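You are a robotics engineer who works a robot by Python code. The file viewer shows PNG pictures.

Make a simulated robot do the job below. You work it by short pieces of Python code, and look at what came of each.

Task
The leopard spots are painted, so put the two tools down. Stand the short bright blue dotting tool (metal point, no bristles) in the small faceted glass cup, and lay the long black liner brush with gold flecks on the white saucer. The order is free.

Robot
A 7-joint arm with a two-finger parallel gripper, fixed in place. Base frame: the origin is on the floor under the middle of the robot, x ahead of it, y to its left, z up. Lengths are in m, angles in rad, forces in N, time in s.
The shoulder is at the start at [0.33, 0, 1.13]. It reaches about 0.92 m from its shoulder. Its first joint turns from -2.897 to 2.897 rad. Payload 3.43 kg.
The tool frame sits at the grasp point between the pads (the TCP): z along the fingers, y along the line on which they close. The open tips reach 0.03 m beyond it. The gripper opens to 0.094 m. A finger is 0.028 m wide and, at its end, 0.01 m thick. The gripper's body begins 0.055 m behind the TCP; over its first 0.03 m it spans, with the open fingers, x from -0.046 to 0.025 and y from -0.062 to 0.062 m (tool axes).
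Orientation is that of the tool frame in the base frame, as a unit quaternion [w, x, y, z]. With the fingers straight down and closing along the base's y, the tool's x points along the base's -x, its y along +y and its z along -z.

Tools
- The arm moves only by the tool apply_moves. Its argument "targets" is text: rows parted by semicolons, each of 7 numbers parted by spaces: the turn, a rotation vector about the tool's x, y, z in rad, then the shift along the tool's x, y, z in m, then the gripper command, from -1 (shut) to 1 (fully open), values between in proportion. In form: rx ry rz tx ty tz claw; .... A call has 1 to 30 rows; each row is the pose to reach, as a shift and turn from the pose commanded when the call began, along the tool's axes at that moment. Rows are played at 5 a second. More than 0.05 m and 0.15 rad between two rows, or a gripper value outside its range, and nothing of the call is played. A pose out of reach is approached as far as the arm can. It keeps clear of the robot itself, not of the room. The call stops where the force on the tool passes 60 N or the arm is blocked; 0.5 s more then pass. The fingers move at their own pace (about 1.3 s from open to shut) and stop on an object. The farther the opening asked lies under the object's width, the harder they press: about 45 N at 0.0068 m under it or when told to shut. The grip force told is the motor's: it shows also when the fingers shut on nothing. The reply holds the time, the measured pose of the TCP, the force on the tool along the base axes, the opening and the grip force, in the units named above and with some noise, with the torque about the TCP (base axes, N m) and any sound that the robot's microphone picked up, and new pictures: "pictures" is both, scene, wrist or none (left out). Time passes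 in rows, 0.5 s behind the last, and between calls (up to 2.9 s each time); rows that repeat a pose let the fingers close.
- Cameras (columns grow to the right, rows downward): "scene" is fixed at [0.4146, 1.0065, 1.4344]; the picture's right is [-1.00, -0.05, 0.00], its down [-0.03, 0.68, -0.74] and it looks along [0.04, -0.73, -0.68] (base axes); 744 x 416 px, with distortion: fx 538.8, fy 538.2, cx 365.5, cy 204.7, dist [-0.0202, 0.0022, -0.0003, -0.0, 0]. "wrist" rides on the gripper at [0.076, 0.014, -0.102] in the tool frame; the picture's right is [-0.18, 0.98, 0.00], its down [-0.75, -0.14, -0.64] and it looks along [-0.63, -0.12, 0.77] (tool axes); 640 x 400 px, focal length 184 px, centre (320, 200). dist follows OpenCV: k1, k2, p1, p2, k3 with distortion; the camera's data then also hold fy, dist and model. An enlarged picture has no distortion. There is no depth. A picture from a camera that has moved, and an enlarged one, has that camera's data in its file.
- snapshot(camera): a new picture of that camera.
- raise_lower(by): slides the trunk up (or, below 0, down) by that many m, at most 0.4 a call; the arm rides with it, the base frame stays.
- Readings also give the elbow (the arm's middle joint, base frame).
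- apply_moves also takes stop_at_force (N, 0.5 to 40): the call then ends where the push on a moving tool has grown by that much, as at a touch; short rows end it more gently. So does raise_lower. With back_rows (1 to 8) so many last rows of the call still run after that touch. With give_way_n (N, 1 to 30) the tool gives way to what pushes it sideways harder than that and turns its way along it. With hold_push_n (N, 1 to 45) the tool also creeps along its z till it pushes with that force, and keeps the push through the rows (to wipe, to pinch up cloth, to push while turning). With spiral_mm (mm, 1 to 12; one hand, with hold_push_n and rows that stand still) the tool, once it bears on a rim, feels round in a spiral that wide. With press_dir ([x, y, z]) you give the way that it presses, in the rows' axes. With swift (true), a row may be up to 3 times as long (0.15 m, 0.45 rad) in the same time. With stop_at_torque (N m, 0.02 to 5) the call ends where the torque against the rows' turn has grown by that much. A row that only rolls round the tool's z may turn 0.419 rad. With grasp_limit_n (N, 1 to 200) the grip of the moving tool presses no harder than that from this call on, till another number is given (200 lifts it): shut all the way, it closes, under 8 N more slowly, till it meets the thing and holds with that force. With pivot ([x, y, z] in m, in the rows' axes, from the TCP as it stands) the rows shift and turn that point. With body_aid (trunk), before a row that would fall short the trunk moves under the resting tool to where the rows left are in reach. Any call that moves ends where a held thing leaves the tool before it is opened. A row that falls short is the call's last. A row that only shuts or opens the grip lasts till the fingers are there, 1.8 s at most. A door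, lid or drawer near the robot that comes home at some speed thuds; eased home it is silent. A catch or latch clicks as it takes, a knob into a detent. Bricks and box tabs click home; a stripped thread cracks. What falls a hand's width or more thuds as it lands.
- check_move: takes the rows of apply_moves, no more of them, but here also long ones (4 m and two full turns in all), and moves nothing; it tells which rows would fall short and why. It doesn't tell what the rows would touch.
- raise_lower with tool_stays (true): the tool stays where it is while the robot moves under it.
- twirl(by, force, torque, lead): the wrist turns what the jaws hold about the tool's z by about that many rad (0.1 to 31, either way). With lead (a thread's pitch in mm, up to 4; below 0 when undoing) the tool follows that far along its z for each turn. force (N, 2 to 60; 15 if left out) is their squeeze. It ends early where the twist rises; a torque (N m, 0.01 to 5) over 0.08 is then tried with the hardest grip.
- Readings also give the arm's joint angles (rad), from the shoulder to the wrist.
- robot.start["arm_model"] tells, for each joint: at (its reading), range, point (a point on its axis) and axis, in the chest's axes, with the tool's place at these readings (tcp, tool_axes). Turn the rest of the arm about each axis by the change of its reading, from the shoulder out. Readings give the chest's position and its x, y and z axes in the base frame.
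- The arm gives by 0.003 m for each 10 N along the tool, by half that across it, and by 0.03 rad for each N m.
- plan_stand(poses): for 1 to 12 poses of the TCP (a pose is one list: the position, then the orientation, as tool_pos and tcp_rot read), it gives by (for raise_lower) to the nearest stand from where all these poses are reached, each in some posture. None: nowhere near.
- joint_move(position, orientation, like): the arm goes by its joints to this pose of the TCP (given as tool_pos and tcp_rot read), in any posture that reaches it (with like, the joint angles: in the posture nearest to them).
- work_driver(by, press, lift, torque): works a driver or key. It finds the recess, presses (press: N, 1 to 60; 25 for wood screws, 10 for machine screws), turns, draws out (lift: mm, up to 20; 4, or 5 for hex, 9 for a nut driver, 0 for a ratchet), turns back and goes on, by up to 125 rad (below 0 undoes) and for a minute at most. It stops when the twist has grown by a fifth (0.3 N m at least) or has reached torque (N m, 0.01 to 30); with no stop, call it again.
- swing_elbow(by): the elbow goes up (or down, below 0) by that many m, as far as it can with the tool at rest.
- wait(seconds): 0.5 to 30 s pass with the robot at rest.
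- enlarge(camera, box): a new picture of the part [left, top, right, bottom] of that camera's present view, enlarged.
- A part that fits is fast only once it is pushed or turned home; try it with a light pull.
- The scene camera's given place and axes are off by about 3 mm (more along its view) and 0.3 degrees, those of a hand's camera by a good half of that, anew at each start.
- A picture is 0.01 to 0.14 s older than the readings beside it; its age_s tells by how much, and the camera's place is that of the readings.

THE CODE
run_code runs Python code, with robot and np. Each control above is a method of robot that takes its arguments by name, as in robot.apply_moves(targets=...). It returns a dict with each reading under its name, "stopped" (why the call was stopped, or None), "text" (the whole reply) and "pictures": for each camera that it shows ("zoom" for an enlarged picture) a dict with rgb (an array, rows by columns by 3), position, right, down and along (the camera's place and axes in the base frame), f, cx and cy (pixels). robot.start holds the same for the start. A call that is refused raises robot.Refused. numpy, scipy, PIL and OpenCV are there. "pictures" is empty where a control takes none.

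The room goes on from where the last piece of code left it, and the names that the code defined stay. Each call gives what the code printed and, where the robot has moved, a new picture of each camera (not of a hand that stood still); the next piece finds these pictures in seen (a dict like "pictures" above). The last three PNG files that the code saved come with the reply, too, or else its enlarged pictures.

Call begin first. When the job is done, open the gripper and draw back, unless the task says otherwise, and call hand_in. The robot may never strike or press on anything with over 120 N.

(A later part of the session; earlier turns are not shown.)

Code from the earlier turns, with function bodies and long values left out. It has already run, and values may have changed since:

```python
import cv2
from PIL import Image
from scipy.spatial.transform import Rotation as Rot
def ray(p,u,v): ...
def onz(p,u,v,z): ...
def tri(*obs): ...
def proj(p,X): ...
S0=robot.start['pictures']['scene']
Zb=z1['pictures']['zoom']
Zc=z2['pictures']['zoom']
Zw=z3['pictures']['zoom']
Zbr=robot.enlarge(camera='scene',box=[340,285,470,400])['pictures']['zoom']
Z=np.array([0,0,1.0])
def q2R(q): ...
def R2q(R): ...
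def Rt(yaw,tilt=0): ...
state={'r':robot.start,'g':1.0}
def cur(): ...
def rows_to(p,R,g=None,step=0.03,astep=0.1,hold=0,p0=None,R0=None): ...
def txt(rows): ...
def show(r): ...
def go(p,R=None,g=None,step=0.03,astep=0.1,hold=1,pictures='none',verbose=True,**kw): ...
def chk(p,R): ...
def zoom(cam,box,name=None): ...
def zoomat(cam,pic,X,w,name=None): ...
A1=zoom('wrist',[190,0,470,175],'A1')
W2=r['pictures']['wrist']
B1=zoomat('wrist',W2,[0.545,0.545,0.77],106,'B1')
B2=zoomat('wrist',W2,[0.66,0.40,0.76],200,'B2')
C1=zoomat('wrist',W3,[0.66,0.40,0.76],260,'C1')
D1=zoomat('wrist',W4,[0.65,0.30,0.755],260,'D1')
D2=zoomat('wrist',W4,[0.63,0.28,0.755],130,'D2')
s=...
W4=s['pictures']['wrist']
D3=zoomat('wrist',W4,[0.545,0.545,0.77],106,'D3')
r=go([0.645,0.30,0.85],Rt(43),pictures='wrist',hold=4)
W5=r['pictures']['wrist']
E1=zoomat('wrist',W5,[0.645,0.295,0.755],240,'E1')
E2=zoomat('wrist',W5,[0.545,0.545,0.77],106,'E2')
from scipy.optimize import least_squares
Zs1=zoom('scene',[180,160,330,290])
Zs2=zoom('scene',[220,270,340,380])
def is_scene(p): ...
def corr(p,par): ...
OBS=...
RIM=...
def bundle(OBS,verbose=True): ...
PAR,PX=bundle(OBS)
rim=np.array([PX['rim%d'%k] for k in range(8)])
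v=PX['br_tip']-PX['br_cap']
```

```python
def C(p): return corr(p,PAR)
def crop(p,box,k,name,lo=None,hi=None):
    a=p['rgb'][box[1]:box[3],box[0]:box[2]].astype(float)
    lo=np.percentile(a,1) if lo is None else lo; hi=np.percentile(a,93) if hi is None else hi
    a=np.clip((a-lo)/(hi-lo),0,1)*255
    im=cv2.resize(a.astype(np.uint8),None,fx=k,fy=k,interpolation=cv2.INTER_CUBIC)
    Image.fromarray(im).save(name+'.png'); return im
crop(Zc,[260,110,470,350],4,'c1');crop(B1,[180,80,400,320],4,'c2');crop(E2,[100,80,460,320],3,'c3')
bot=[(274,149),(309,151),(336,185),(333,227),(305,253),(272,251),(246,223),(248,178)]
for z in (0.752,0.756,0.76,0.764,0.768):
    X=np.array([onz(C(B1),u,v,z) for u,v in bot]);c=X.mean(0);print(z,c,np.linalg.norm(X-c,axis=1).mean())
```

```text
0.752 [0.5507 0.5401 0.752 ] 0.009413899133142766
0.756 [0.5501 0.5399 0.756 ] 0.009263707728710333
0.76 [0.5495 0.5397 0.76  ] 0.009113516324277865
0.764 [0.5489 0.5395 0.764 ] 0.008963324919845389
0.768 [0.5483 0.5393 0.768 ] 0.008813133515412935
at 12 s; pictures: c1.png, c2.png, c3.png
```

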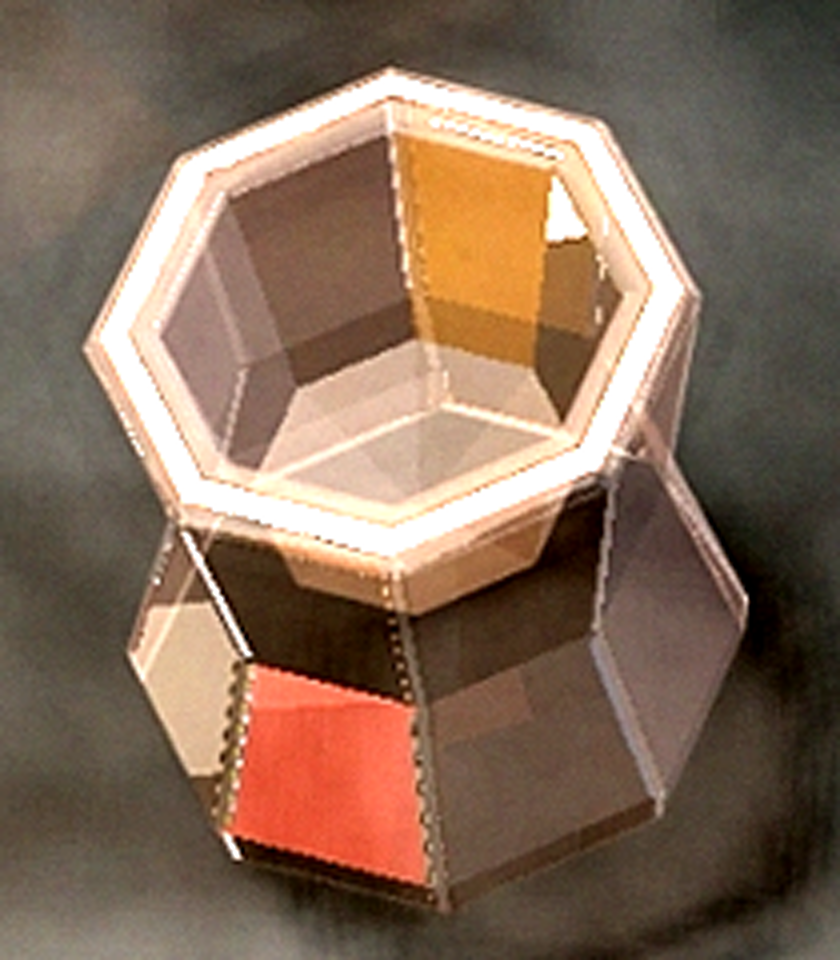

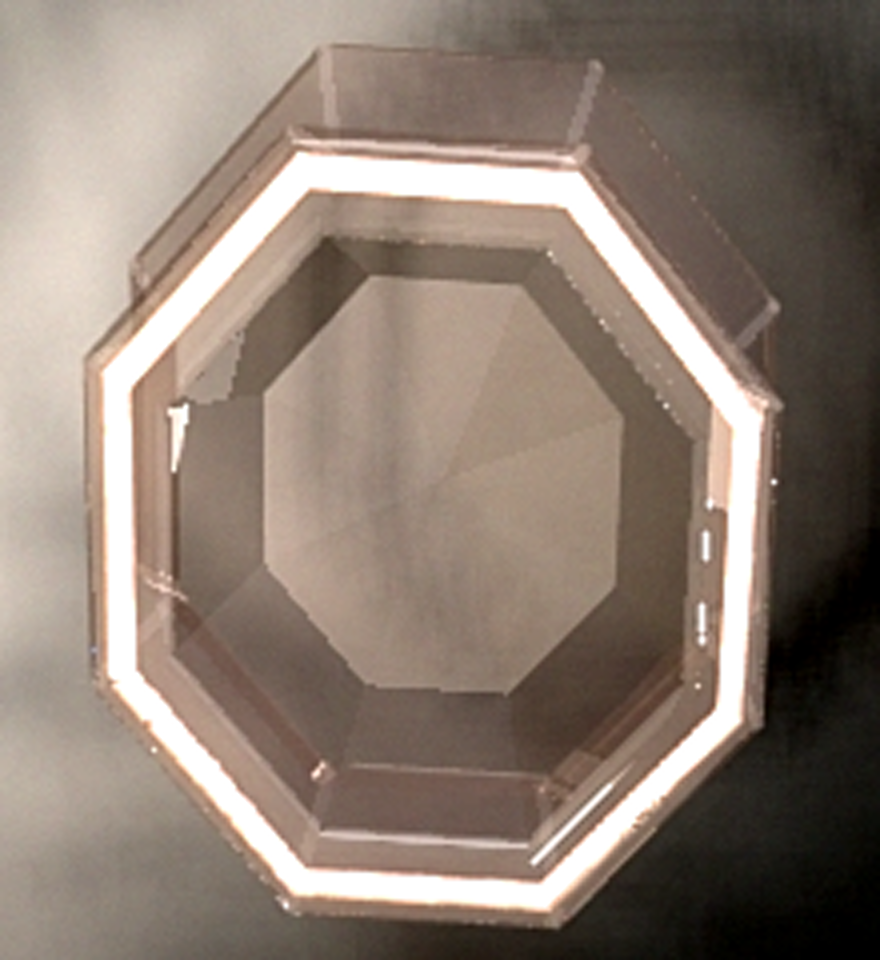

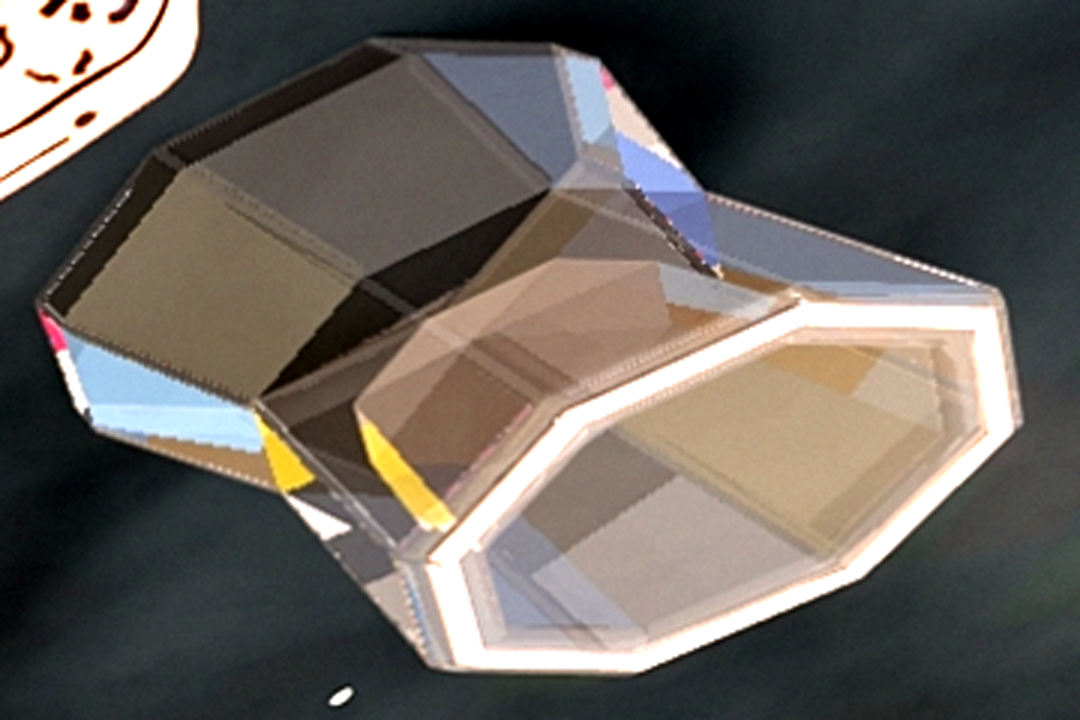

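```python
print('floor centre',tri((C(Zc),363.75,229.3),(C(B1),290.7,201)))
for u,v in [(415,340),(530,368),(297,387),(413,615),(540,570),(297,585)]:
    print(onz(C(Zc),260+u/4,110+v/4,0.7655)-[0.5484,0.5394,0])
# inner rim in B1
inn=[(330,238),(548,250),(695,440),(688,685),(535,843),(320,835),(172,650),(178,405)]
X=np.array([onz(C(B1),180+u/4,80+v/4,0.779) for u,v in inn]);print(X.mean(0),np.linalg.norm(X-X.mean(0),axis=1))
# saucer rim fit
sa=[(C1,[(292,10),(167,160),(441,195),(323,339),(205,45),(395,60),(405,295),(210,275)]),
    (Zs1,[(199,308),(431,277),(333,209),(295,378),(243,238),(400,229),(393,345),(228,358)]),
    (D1,[(500,181),(351,325),(607,280),(400,217),(575,207)]),
    (B2,[(90,85),(478,275),(390,368),(240,300),(350,70),(440,170),(130,200)])]
def rs(x):
    return np.array([np.linalg.norm(onz(C(p),u,v,x[2])[:2]-x[:2])-x[3] for p,l in sa for u,v in l])
s_=least_squares(rs,[0.66,0.40,0.765,0.055],loss='soft_l1',f_scale=0.0005);print('saucer',s_.x,rs(s_.x).round(4))
print('blue dia',np.linalg.norm(onz(C(D2),259,140,0.754)-onz(C(D2),299,133,0.754)))
print('brush dia',np.linalg.norm(onz(C(A1),266,131,0.754)-onz(C(A1),282,129,0.754)))
dB=np.array([np.cos(np.radians(42.9)),np.sin(np.radians(42.9)),0]);nB=np.cross(Z,dB)
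def pen(X): e=X-PX['bl_tipN']; return np.array([e@dB,e@nB,X[2]]).round(4)
for n in ('bl_colN','bl_colF','bl_tipF'): print(n,pen(PX[n]))
print('sponge top',pen(onz(C(E1),331,199,0.754)),'left',pen(onz(C(D2),360,295,0.754)),pen(onz(C(D2),370,371,0.754)))
print('box bottom edge',[pen(onz(C(E1),u,v,0.75)) for u,v in [(158,124),(230,240),(305,365)]])
print('box top corner',pen(tri((C(E1),143,139),(C(D1),122,32))[0]))
print('edge',[pen(onz(C(E1),u,v,0.75)) for u,v in [(0,84),(150,43),(310,1)]])
```

```text
floor centre (array([0.5485, 0.5393, 0.7656]), [0.0001, 0.0001])
[ 0.0015 -0.0091  0.7655]
[-0.005  -0.0076  0.7655]
[ 0.0075 -0.0058  0.7655]
[-0.001   0.0086  0.7655]
[-0.0074  0.0054  0.7655]
[0.0055 0.007  0.7655]
[0.5487 0.5396 0.779 ] [0.0123 0.0124 0.0124 0.0126 0.0126 0.0128 0.0126 0.0123]
saucer [0.6666 0.3956 0.764  0.0603] [ 0.0001  0.     -0.0005  0.0002  0.0015 -0.0003 -0.0002 -0.0033  0.0006
  0.0003  0.0013  0.0001  0.0009 -0.0007  0.     -0.0005 -0.0001 -0.0005
  0.0002  0.0015  0.0005 -0.0003  0.0011  0.0012 -0.0072 -0.0019 -0.001
 -0.001 ]
blue dia 0.007560225257576397
brush dia 0.007524103889232276
bl_colN [0.0181 0.0004 0.7537]
bl_colF [0.0978 0.0005 0.755 ]
bl_tipF [0.1158 0.     0.7535]
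sponge top [0.0495 0.0136 0.754 ] left [0.052  0.0098 0.754 ] [0.0648 0.0091 0.754 ]
box bottom edge [array([ 0.0107, -0.0468,  0.75  ]), array([ 0.0612, -0.0338,  0.75  ]), array([ 0.1372, -0.0154,  0.75  ])]
box top corner [ 0.0104 -0.0461  0.7726]
edge [array([-0.0122, -0.0984,  0.75  ]), array([-0.0143, -0.0395,  0.75  ]), array([-0.0159,  0.0177,  0.75  ])]
at 12 s; pictures: none, as the robot has not moved
```

```python
def gw(w): return -1+2*w/0.094
def dirv(a): return np.array([np.cos(np.radians(a)),np.sin(np.radians(a)),0])
SC=np.array([0.6666,0.3956,0.764]);CUP=np.array([0.5485,0.5394,0.781])
for n,(u,v) in {'dark':(249,78),'red':(224,158),'white':(331,295)}.items():
    X=onz(C(C1),u,v,0.758)-SC;print(n,np.degrees(np.arctan2(X[1],X[0])).round(0),np.linalg.norm(X[:2]).round(4))
print('small cyl',onz(C(Zs1),98,293,0.75),'bottle top',tri((C(Zs2),247,85),(C(W2),265,147)),'nail',onz(C(Zs2),413,107,0.75))
dR=dirv(56.2);GB=PX['br_cap']+0.066*dR;print(GB)
r=go([0.60,0.34,0.90],Rt(45),g=gw(0.035))
r=go([GB[0],GB[1],0.87],Rt(56.2))
r=go([GB[0],GB[1],0.82],Rt(56.2),step=0.015,hold=3)
r=go([GB[0],GB[1],0.81],Rt(56.2),step=0.015,hold=3,pictures='both')
W6=r['pictures']['wrist']
F1=zoom('wrist',[200,60,440,210],'F1')
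F2=zoom('scene',[340,270,470,400],'F2')
```

```text
dark -120.0 0.0472
red -81.0 0.039
white 48.0 0.0408
small cyl [0.7899 0.3904 0.75  ] bottle top (array([0.6146, 0.5248, 0.8159]), [0.0005, 0.0005]) nail [0.5635 0.4816 0.75  ]
[0.3731 0.5452 0.755 ]
t 13.1 pos [0.5988, 0.3411, 0.8985] q [0.002, -0.383, 0.924, -0.002] F [-0.3, 0.1, 0.4] T [0.02, -0.01, -0.01] open 0.0347 ff 0.0 stopped None
   joints [-1.836, 1.417, 1.501, 1.834, -1.443, -1.672, -0.77] elbow [0.2714, 0.363, 1.0747]
t 15.8 pos [0.3734, 0.5459, 0.8689] q [0.0, -0.468, 0.884, -0.001] F [0.0, -0.4, 0.5] T [-0.01, 0.04, -0.02] open 0.0347 ff 0.1 stopped None
   joints [-2.222, 1.41, 1.513, 1.37, -1.403, -1.593, -0.115] elbow [0.1394, 0.3137, 1.0704]
t 17.3 pos [0.3738, 0.5439, 0.822] q [0.001, -0.472, 0.882, 0.004] F [-0.6, -0.5, -0.1] T [-0.01, -0.03, -0.05] open 0.0347 ff 0.1 stopped None
   joints [-2.224, 1.365, 1.573, 1.356, -1.365, -1.522, -0.12] elbow [0.1383, 0.3111, 1.0511]
t 18.2 pos [0.373, 0.5445, 0.8104] q [-0.002, -0.472, 0.882, -0.001] F [-0.6, 0.2, 0.8] T [-0.01, -0.03, -0.01] open 0.0347 ff 0.0 stopped None
   joints [-2.217, 1.347, 1.58, 1.335, -1.356, -1.513, -0.108] elbow [0.1401, 0.3085, 1.0455]
at 18 s; pictures: scene, wrist, F1.png, F2.png
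```

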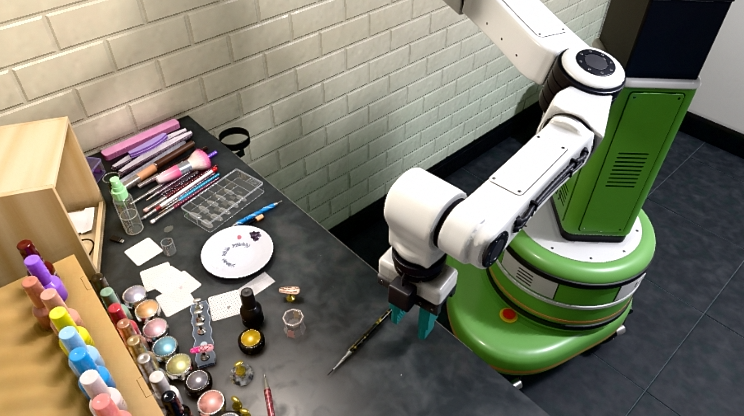

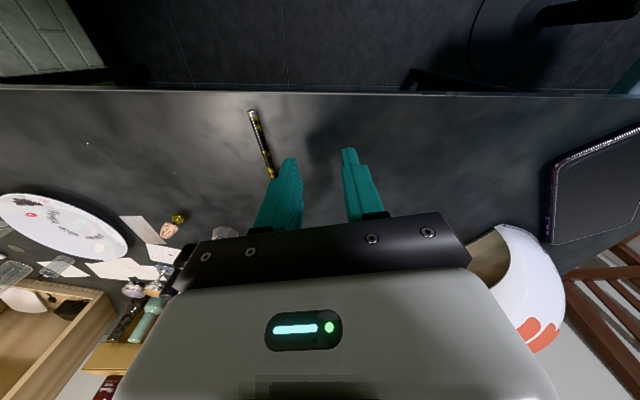

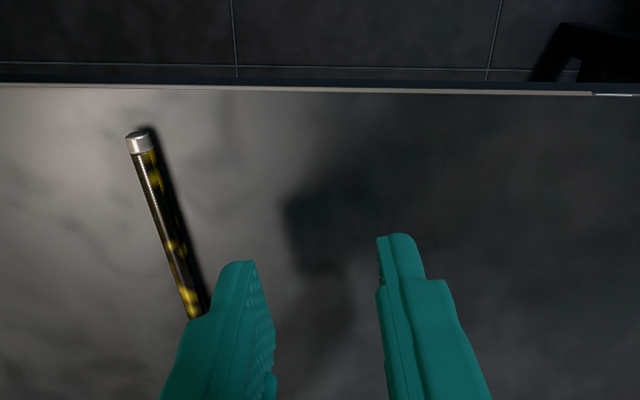

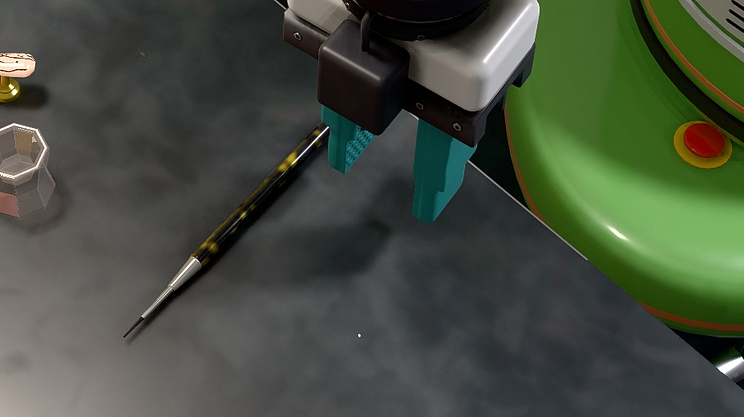

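```python
print(r['text'])
Sa=r['pictures']['scene']
print('F2',onz(C(F2),195,262,0.753),onz(C(F2),142,317,0.753),onz(C(F2),125,337,0.753),'F1',onz(C(F1),141,150,0.753))
r=go([0.42,0.56,0.89],Rt(52),hold=3,pictures='both')
W7=r['pictures']['wrist']
G1=zoom('wrist',[170,20,450,195],'G1')
r=robot.wait(seconds=2);state['r']=r
G2=zoom('wrist',[170,20,450,195])
G3=zoom('scene',[300,285,430,400],'G3')
d=np.abs(G1['rgb'].astype(int)-G2['rgb'].astype(int)).max(2);print((d>40).sum())
d=np.abs(Sa['rgb'].astype(int)-S0['rgb'].astype(int)).max(2);Image.fromarray(np.clip(d*3,0,255).astype(np.uint8)).save('diff.png')
```

```text
clock: 18.2
tool_pos: [0.373, 0.5445, 0.8104]
tcp_rot: [-0.002, -0.472, 0.882, -0.001]
contact_force: [-0.6, 0.2, 0.8]
mean force: [0.0, 0.23, -0.58]
torque: [-0.01, -0.03, -0.01]
opening: 0.0347
finger_force: 0.0
joint angles: [-2.217, 1.347, 1.58, 1.335, -1.356, -1.513, -0.108]
elbow: [0.1401, 0.3085, 1.0455]
joints allow a turn about the tool's z of: [2.967, -2.967]
trunk travel left (down, up): [-0.324, 0.286]
chest position: [0.3309, -0.0004, 1.1262]
chest axes: [[1.0, 0.0, -0.0001], [0.0, 1.0, -0.0002], [0.0001, 0.0002, 1.0]]
F2 [0.4625 0.5767 0.753 ] [0.484  0.6056 0.753 ] [0.4905 0.6157 0.753 ] F1 [0.3899 0.4807 0.753 ]
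t 19.7 pos [0.4195, 0.5612, 0.89] q [-0.002, -0.439, 0.899, -0.001] F [-0.5, 0.9, -0.1] T [-0.01, -0.01, -0.01] open 0.0347 ff 0.2 stopped None
   joints [-2.094, 1.456, 1.492, 1.272, -1.438, -1.614, -0.079] elbow [0.1769, 0.3373, 1.0869]
669
at 22 s; pictures: scene, wrist, G1.png, G3.png, diff.png
```

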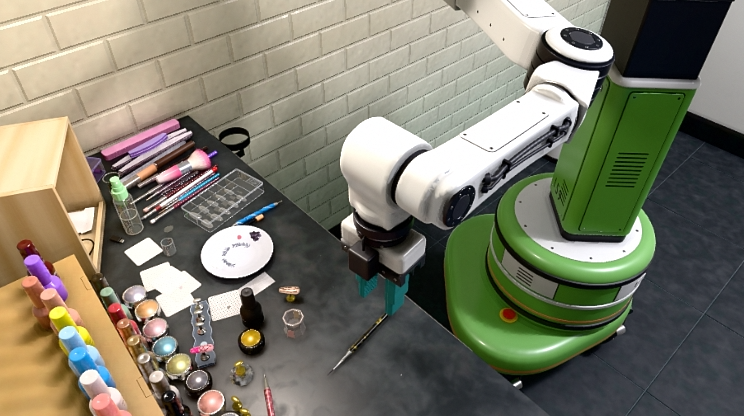

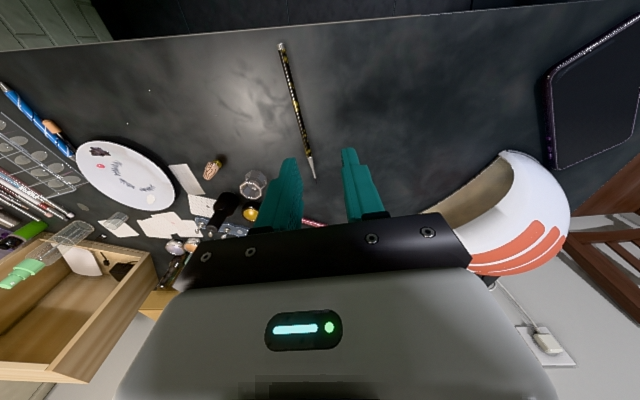

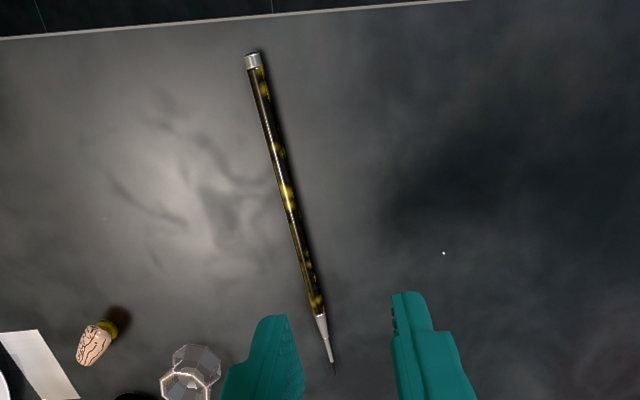

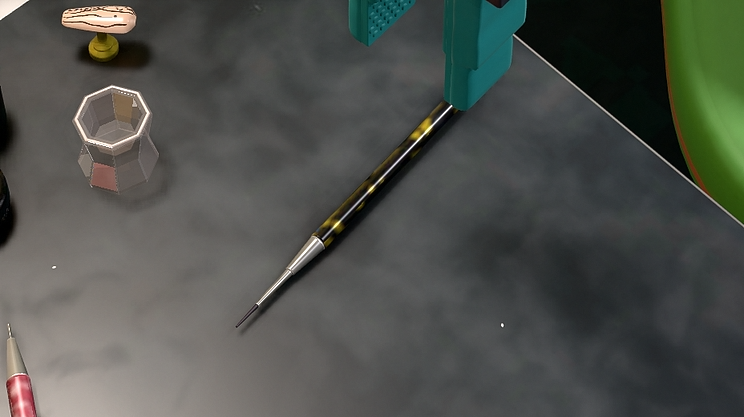

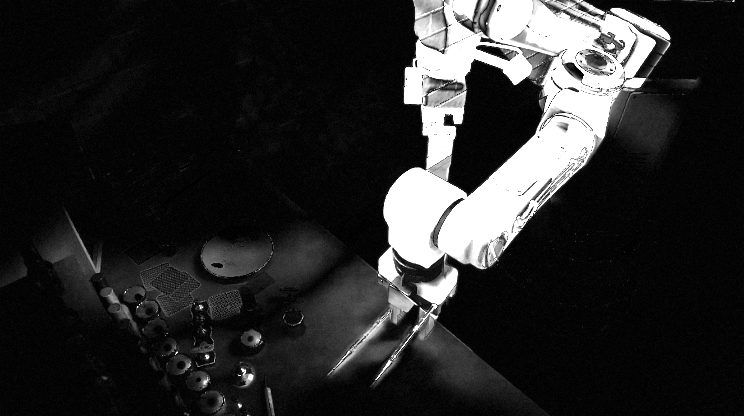

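```python
print('G3',onz(C(G3),318,241,0.753),onz(C(G3),258,304,0.753),onz(C(G3),237,327,0.753))
fs,e1=tri((C(G3),318,241),(C(G1),320,315));fe,e2=tri((C(G3),258,304),(C(G1),332,362));cap,e3=tri((C(F1),141,150),(C(G1),255,68))
print(fs,e1,fe,e2,cap,e3)
cap=onz(C(G1),255,68,0.753);fs=onz(C(G1),320,315,0.753);print(cap,fs,onz(C(G1),252,52,0.753))
v=fs-cap;yawB=np.degrees(np.arctan2(v[1],v[0]));print(yawB,np.linalg.norm(v))
dR=dirv(yawB);GB=cap+0.066*dR;print(GB)
r=go([GB[0],GB[1],0.83],Rt(yawB),step=0.015,hold=3)
r=go([GB[0],GB[1],0.80],Rt(yawB),step=0.01,hold=3,pictures='both')
F1=zoom('wrist',[200,60,440,210],'F1')
F2=zoom('scene',[300,270,430,400],'F2')
```

```text
G3 [0.462  0.5762 0.753 ] [0.4835 0.6055 0.753 ] [0.4907 0.6158 0.753 ]
[0.4613 0.5771 0.754 ] [0.0007, 0.0007] [0.483  0.6057 0.7528] [0.0006, 0.0006] [0.3875 0.4809 0.7583] [0.0001, 0.0001]
[0.3882 0.4802 0.753 ] [0.461  0.5776 0.753 ] [0.3846 0.4761 0.753 ]
53.24804257415777 0.12161425392754346
[0.4277 0.533  0.753 ]
t 23.4 pos [0.4278, 0.5336, 0.8298] q [0.002, -0.446, 0.895, -0.003] F [0.1, 0.3, -0.1] T [0.02, 0.01, -0.02] open 0.0347 ff 0.0 stopped None
   joints [-2.131, 1.36, 1.555, 1.37, -1.367, -1.541, -0.164] elbow [0.1712, 0.3265, 1.0528]
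t 24.7 pos [0.4273, 0.5327, 0.7975] q [-0.001, -0.449, 0.894, 0.001] F [0.2, -0.1, -0.1] T [0.0, -0.01, -0.01] open 0.0347 ff 0.1 stopped None
   joints [-2.124, 1.33, 1.599, 1.347, -1.339, -1.492, -0.166] elbow [0.1725, 0.3277, 1.041]
at 25 s; pictures: scene, wrist, F1.png, F2.png
```

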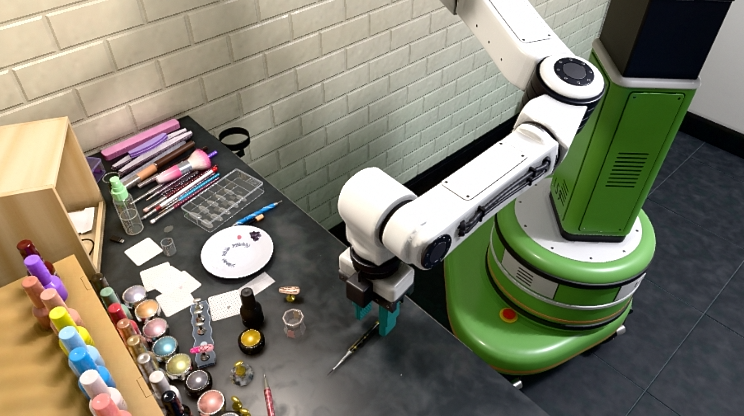

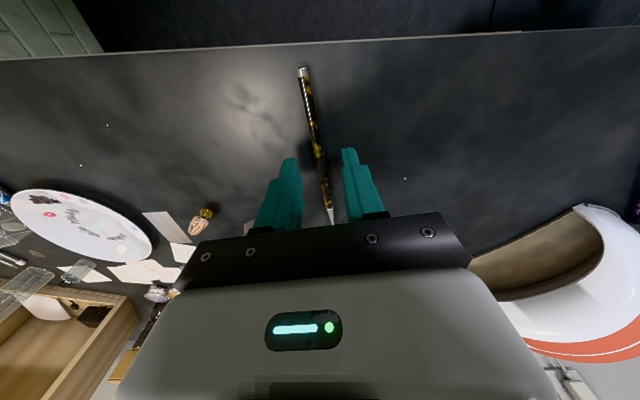

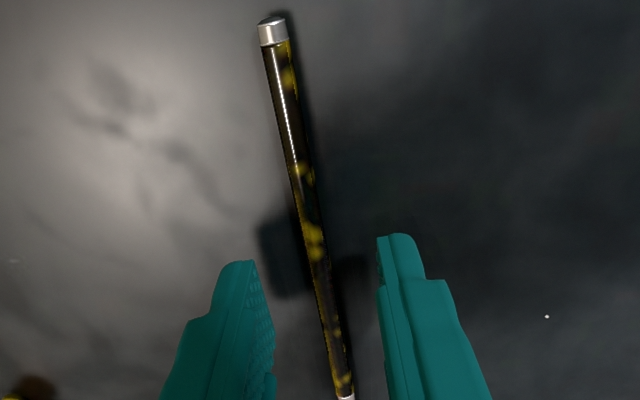

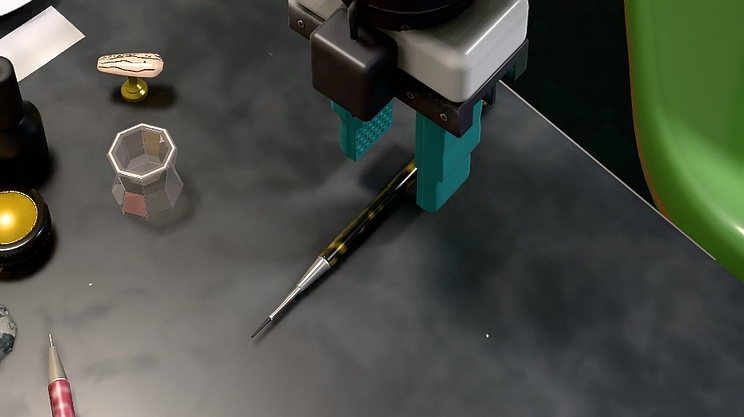

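```python
def rel(dp,n=1,g=None,hold=2,rv=(0,0,0),pictures='none',verbose=True,**kw):
    p0,R0=cur()
    if g is not None: state['g']=g
    t=R0.T@np.array(dp,float); w=R0.T@np.array(rv,float)
    rows=[list(w*i/n)+list(t*i/n)+[state['g']] for i in range(1,n+1)]; rows+=[rows[-1]]*hold
    r=robot.apply_moves(targets=txt(rows),pictures=pictures,**kw); state['r']=r
    if verbose: show(r); print('   mean',r.get('mean force'))
    return r
def tool(X):
    p,R=cur(); return R.T@(np.array(X)-p)
print(tool(onz(C(F1),274,43,0.753)),tool(onz(C(F1),345,396,0.753)))
r=rel([0,0,-0.012],4,g=gw(0.026))
r=rel([0,0,-0.010],16,hold=0,stop_at_force=3)
print(r['text'])
```

```text
[ 0.0642 -0.002   0.0446] [-0.0584 -0.0027  0.0444]
t 26.0 pos [0.428, 0.5321, 0.7873] q [0.001, -0.449, 0.894, 0.006] F [-0.3, 0.3, -0.4] T [0.0, -0.03, 0.03] open 0.0259 ff 0.0 stopped None
   joints [-2.128, 1.314, 1.607, 1.349, -1.318, -1.475, -0.168] elbow [0.1707, 0.3252, 1.0309]
   mean [0.47, -0.02, 0.05]
t 29.1 pos [0.4271, 0.5316, 0.7802] q [0.001, -0.448, 0.894, 0.005] F [-0.8, 0.1, 2.0] T [-0.07, 0.01, -0.03] open 0.0258 ff 0.0 stopped stopped in row 13: the force on the tool changed by as much as was asked; the commanded pose now lies on the row's line, as far along as the tool got
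   joints [-2.126, 1.302, 1.611, 1.337, -1.309, -1.468, -0.161] elbow [0.173, 0.3252, 1.0292]
   mean None
clock: 29.1
tool_pos: [0.4271, 0.5316, 0.7802]
tcp_rot: [0.001, -0.448, 0.894, 0.005]
contact_force: [-0.8, 0.1, 2.0]
torque: [-0.07, 0.01, -0.03]
opening: 0.0258
finger_force: 0.0
joint angles: [-2.126, 1.302, 1.611, 1.337, -1.309, -1.468, -0.161]
elbow: [0.173, 0.3252, 1.0292]
joints allow a turn about the tool's z of: [3.142, -2.967]
trunk travel left (down, up): [-0.323, 0.287]
chest position: [0.3294, 0.0007, 1.1278]
chest axes: [[1.0, 0.0, 0.0], [0.0, 1.0, -0.0002], [0.0, 0.0002, 1.0]]
stopped in row 13: the force on the tool changed by as much as was asked; the commanded pose now lies on the row's line, as far along as the tool got
at 29 s; pictures: scene, wrist
```

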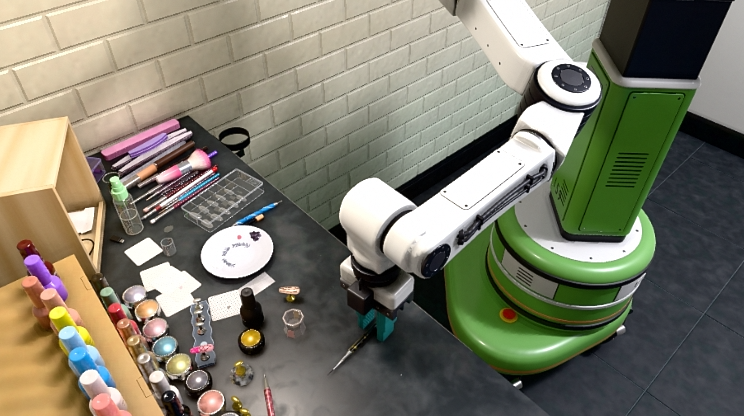

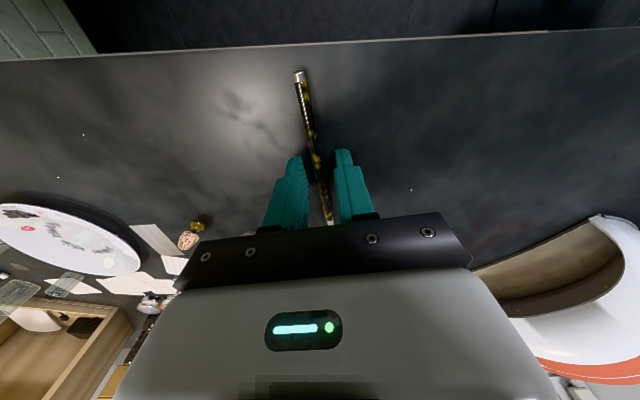

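```python
r=rel([0,0,0.0012],1,hold=3)
r=rel([0,0,0],1,g=-1,hold=5,grasp_limit_n=15,pictures='wrist')
F1=zoom('wrist',[240,60,400,160],'F1')
F2=zoom('scene',[310,290,420,385],'F2')
```

```text
t 30.0 pos [0.4269, 0.5317, 0.7812] q [0.001, -0.448, 0.894, 0.005] F [-0.3, -0.5, -1.0] T [0.01, 0.02, 0.02] open 0.0259 ff 0.1 stopped None
   joints [-2.128, 1.304, 1.611, 1.344, -1.309, -1.47, -0.164] elbow [0.1731, 0.3207, 1.0267]
   mean [0.08, -0.26, 0.01]
t 32.8 pos [0.4268, 0.532, 0.7815] q [0.0, -0.448, 0.894, 0.005] F [0.6, 0.2, 1.0] T [0.01, 0.02, -0.02] open 0.0062 ff 36.7 stopped None
   joints [-2.128, 1.304, 1.609, 1.342, -1.307, -1.471, -0.162] elbow [0.1731, 0.3207, 1.0267]
   mean [-0.17, -0.11, 0.62]
at 33 s; pictures: scene, wrist, F1.png, F2.png
```

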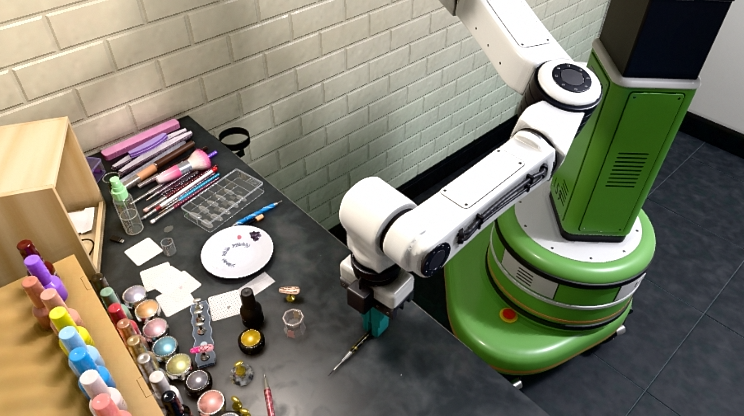

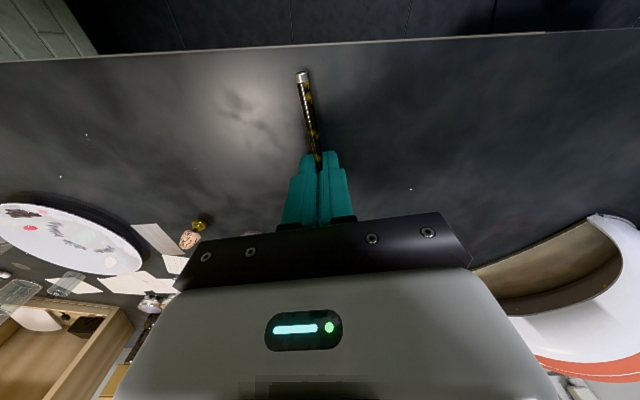

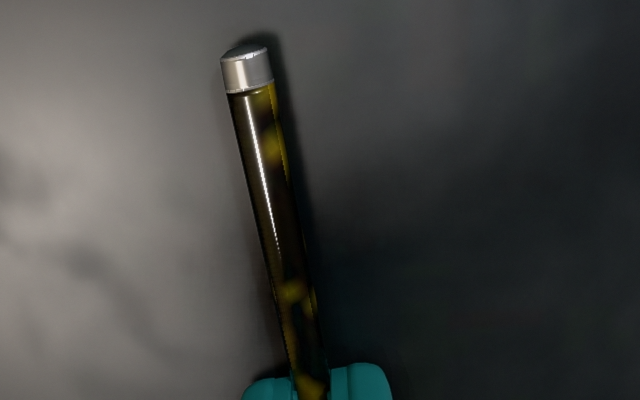

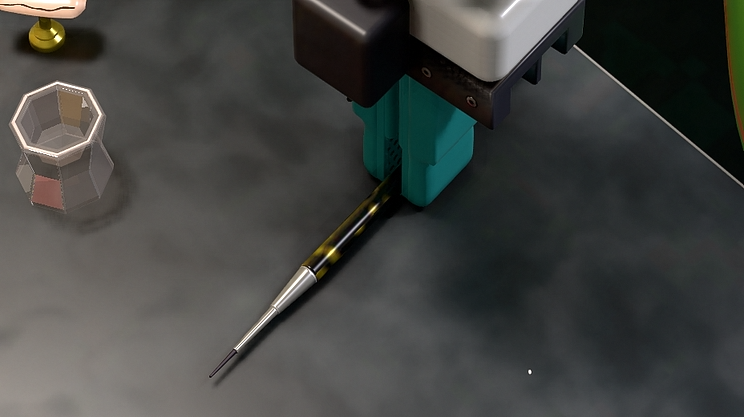

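```python
print(tool(onz(C(F1),251,88,0.7538)),tool(onz(C(F2),309,273,0.7538)),tool(onz(C(F2),210,377,0.7538)))
r=rel([0,0,0.02],5,hold=2)
r=rel([0,0,0.06],5,hold=2,pictures='both')
F1=zoom('wrist',[240,60,400,160],'F1')
F2=zoom('scene',[300,250,430,365],'F2')
```

```text
[ 0.0637 -0.0002  0.0274] [-0.0571 -0.0003  0.028 ] [-0.106   0.0001  0.0282]
t 34.3 pos [0.4275, 0.5325, 0.8018] q [0.0, -0.448, 0.894, 0.005] F [-0.5, 0.8, -0.9] T [0.01, -0.03, 0.01] open 0.0062 ff 36.2 stopped None
   joints [-2.129, 1.326, 1.585, 1.361, -1.325, -1.503, -0.171] elbow [0.1719, 0.3247, 1.0389]
   mean [-0.08, -0.19, 0.19]
t 35.8 pos [0.4277, 0.5334, 0.8602] q [0.0, -0.448, 0.894, 0.005] F [0.6, 0.4, 0.4] T [-0.02, -0.01, 0.02] open 0.0062 ff 36.7 stopped None
   joints [-2.135, 1.408, 1.531, 1.401, -1.395, -1.58, -0.192] elbow [0.1646, 0.3292, 1.0728]
   mean [-0.23, 0.11, 0.41]
at 36 s; pictures: scene, wrist, F1.png, F2.png
```

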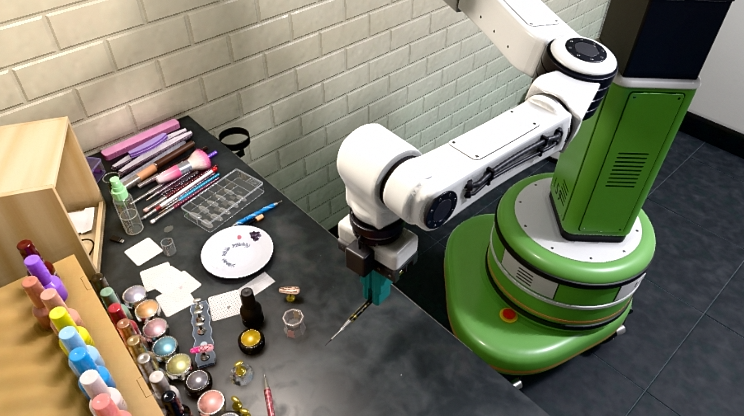

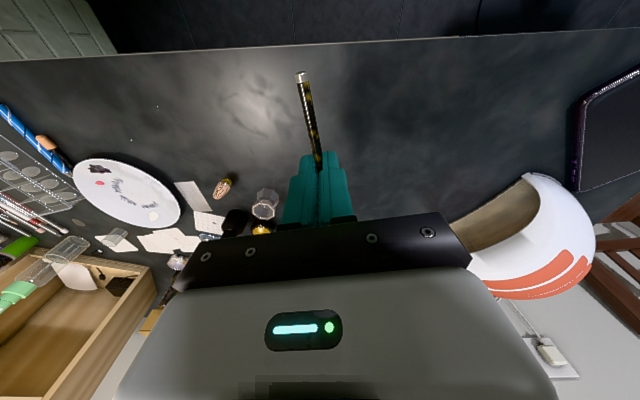

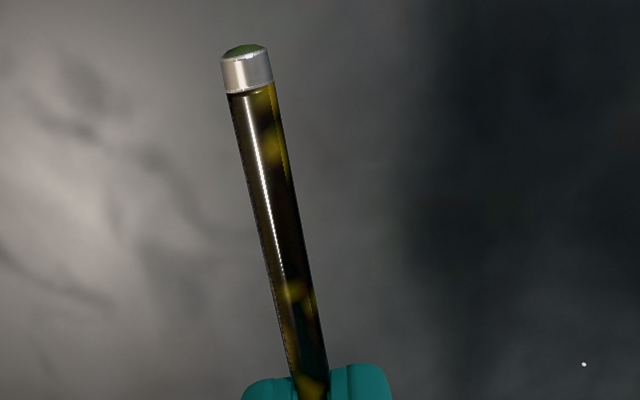

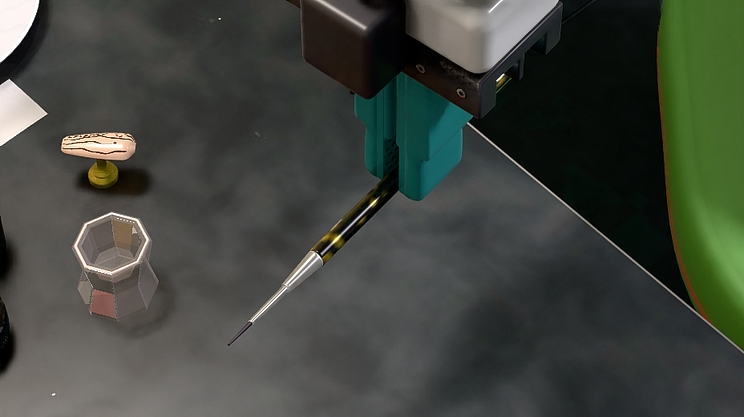

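```python
yawS=18;PS=SC-0.002*dirv(yawS)
r=go([0.50,0.44,0.89],Rt(40),step=0.02)
r=go([PS[0],PS[1],0.89],Rt(yawS),step=0.02,hold=2)
r=go([PS[0],PS[1],0.83],Rt(yawS),step=0.015,hold=3)
r=go([PS[0],PS[1],0.812],Rt(yawS),step=0.006,hold=3,pictures='both')
F1=zoom('wrist',[180,40,460,215],'F1')
F2=zoom('scene',[150,190,310,300],'F2')
```

```text
t 37.6 pos [0.5001, 0.4392, 0.8923] q [0.001, -0.344, 0.939, -0.004] F [0.2, -0.6, -0.4] T [0.05, 0.04, 0.0] open 0.0062 ff 36.1 stopped None
   joints [-2.073, 1.428, 1.506, 1.691, -1.443, -1.648, -0.309] elbow [0.1881, 0.3405, 1.0754]
t 39.9 pos [0.6642, 0.3949, 0.8874] q [-0.003, -0.156, 0.988, 0.002] F [0.2, -0.2, -0.2] T [0.0, -0.02, -0.02] open 0.0062 ff 36.2 stopped None
   joints [-1.655, 1.426, 1.503, 1.506, -1.419, -1.632, -0.155] elbow [0.3344, 0.3709, 1.0806]
t 41.4 pos [0.6657, 0.3949, 0.8313] q [0.003, -0.157, 0.988, 0.001] F [0.0, -0.3, 0.2] T [-0.01, -0.01, 0.02] open 0.0062 ff 36.0 stopped None
   joints [-1.66, 1.351, 1.566, 1.48, -1.349, -1.552, -0.138] elbow [0.3374, 0.3662, 1.0488]
t 42.9 pos [0.6644, 0.3957, 0.8117] q [-0.002, -0.156, 0.988, 0.002] F [-0.8, -0.4, 0.0] T [-0.01, -0.06, -0.01] open 0.0062 ff 36.4 stopped None
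   joints [-1.655, 1.346, 1.6, 1.464, -1.347, -1.522, -0.134] elbow [0.3378, 0.3631, 1.0443]
at 43 s; pictures: scene, wrist, F1.png, F2.png
```

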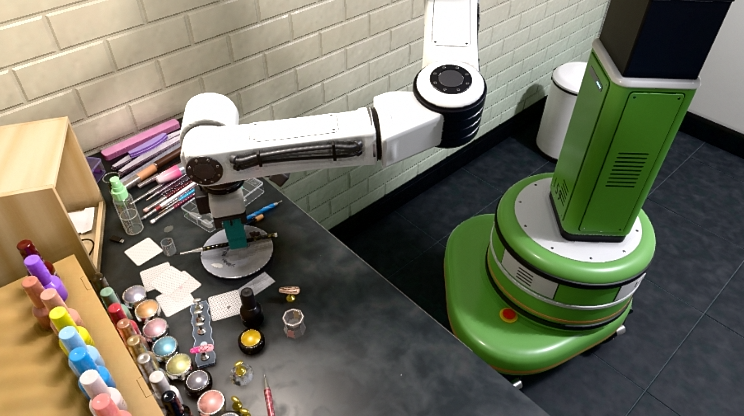

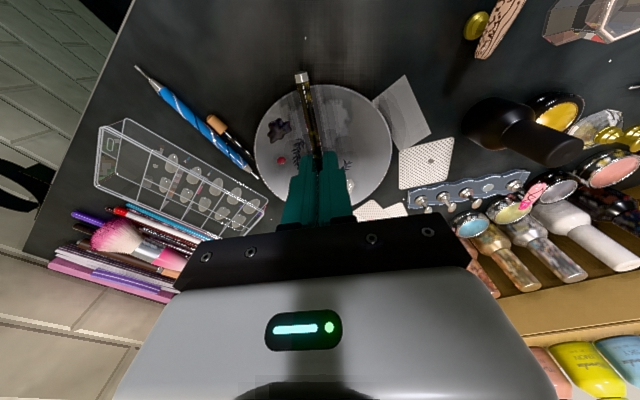

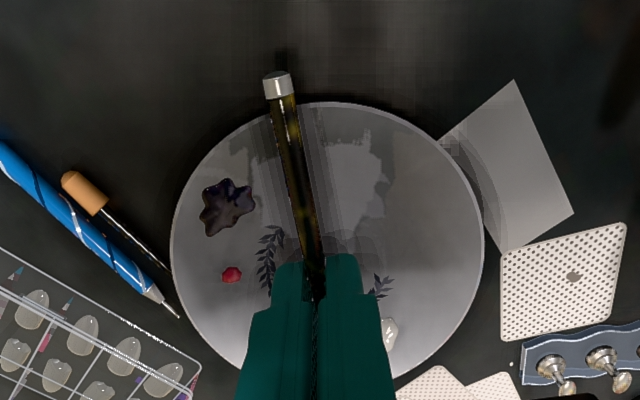

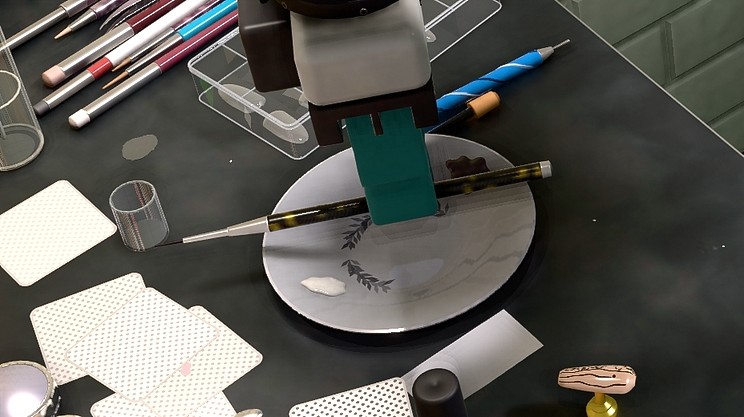

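```python
pts=[(325,101),(170,256),(484,245),(215,147),(440,145),(200,335),(445,337)]
X=np.array([onz(C(F1),u,v,0.7645) for u,v in pts])
s_=least_squares(lambda x:np.linalg.norm(X[:,:2]-x[:2],axis=1)-x[2],[0.66,0.4,0.06]);print(s_.x,s_.fun.round(4),tool([*s_.x[:2],0.7645]))
r=rel([0,0,-0.009],4)
r=rel([0,0,-0.010],20,hold=0,stop_at_force=2,pictures='both')
F1=zoom('wrist',[240,50,400,150],'F1')
F2=zoom('scene',[160,205,300,290],'F2')
```

```text
[0.6652 0.3957 0.0602] [ 0.     -0.0001  0.0006 -0.0005  0.0002  0.0005 -0.0007] [-0.0009 -0.0005  0.0472]
t 44.2 pos [0.6636, 0.394, 0.8029] q [-0.002, -0.156, 0.988, 0.002] F [-1.0, -0.4, 0.7] T [0.0, 0.0, -0.03] open 0.0062 ff 36.7 stopped None
   joints [-1.655, 1.333, 1.607, 1.461, -1.335, -1.513, -0.133] elbow [0.3371, 0.3624, 1.0381]
   mean [0.3, -0.4, -0.27]
t 47.6 pos [0.6636, 0.3951, 0.7979] q [-0.001, -0.156, 0.988, 0.002] F [0.0, -0.8, 1.4] T [0.06, -0.04, -0.01] open 0.0062 ff 36.6 stopped stopped in row 14: the force on the tool changed by as much as was asked; the commanded pose now lies on the row's line, as far along as the tool got
   joints [-1.655, 1.325, 1.611, 1.454, -1.326, -1.506, -0.126] elbow [0.3371, 0.3571, 1.0321]
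   mean None
at 48 s; pictures: scene, wrist, F1.png, F2.png
```

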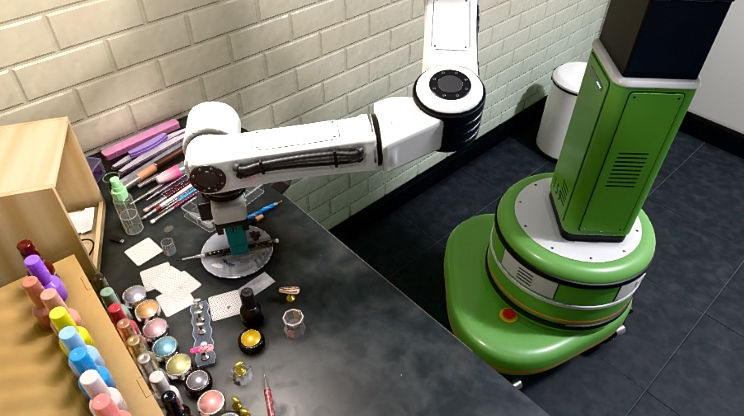

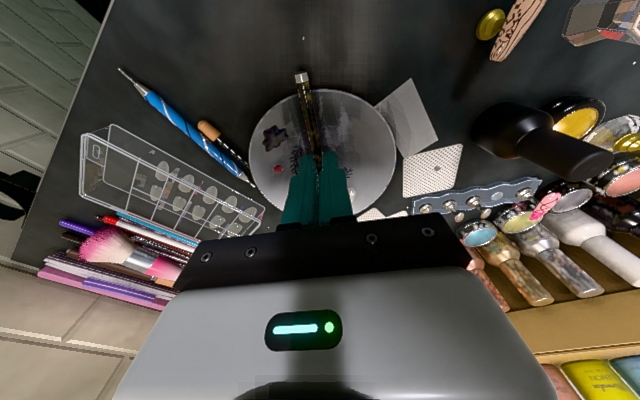

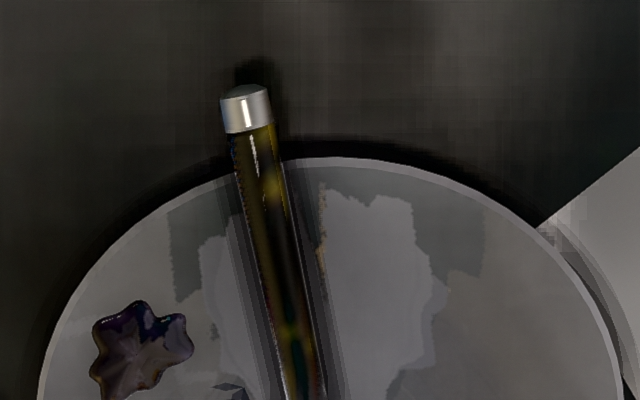

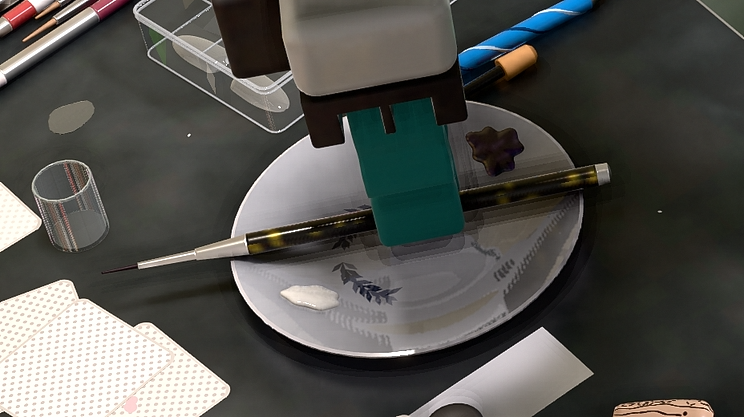

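```python
r=robot.wait(seconds=1);state['r']=r;show(r);print(r.get('mean force'))
g0=gw(0.004);g1=gw(0.012)
rows=[[0,0,0,0,0,0,g0+(g1-g0)*i/8] for i in range(1,9)]+[[0,0,0,0,0,0,g1]]*4
r=robot.apply_moves(targets=txt(rows),pictures='none');state['r']=r;state['g']=g1;show(r);print(r['text'])
H1=zoom('wrist',[240,50,400,200],'H1')
r=robot.wait(seconds=2);state['r']=r
H2=zoom('wrist',[240,50,400,200],'H2')
F2=zoom('scene',[160,205,300,290],'F2')
```

```text
t 48.6 pos [0.6637, 0.3951, 0.7979] q [-0.001, -0.156, 0.988, 0.002] F [-0.6, 0.6, 0.5] T [0.03, -0.07, 0.01] open 0.0062 ff 36.1 stopped None
   joints [-1.655, 1.325, 1.611, 1.454, -1.326, -1.506, -0.126] elbow [0.3371, 0.3571, 1.0321]
[-0.17, -0.1, 1.34]
t 51.9 pos [0.6633, 0.3953, 0.7976] q [-0.001, -0.157, 0.988, -0.001] F [0.1, 0.2, 0.2] T [0.01, -0.02, 0.03] open 0.0124 ff 0.0 stopped None
   joints [-1.656, 1.321, 1.609, 1.452, -1.328, -1.508, -0.122] elbow [0.3385, 0.3619, 1.0348]
clock: 51.9
tool_pos: [0.6633, 0.3953, 0.7976]
tcp_rot: [-0.001, -0.157, 0.988, -0.001]
contact_force: [0.1, 0.2, 0.2]
mean force: [0.0, 0.12, 0.26]
torque: [0.01, -0.02, 0.03]
opening: 0.0124
finger_force: 0.0
joint angles: [-1.656, 1.321, 1.609, 1.452, -1.328, -1.508, -0.122]
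elbow: [0.3385, 0.3619, 1.0348]
joints allow a turn about the tool's z of: [3.142, -2.967]
trunk travel left (down, up): [-0.321, 0.289]
chest position: [0.3306, 0.0002, 1.1264]
chest axes: [[1.0, 0.0, -0.0001], [0.0, 1.0, -0.0002], [0.0001, 0.0002, 1.0]]
at 54 s; pictures: scene, wrist, H1.png, H2.png, F2.png
```

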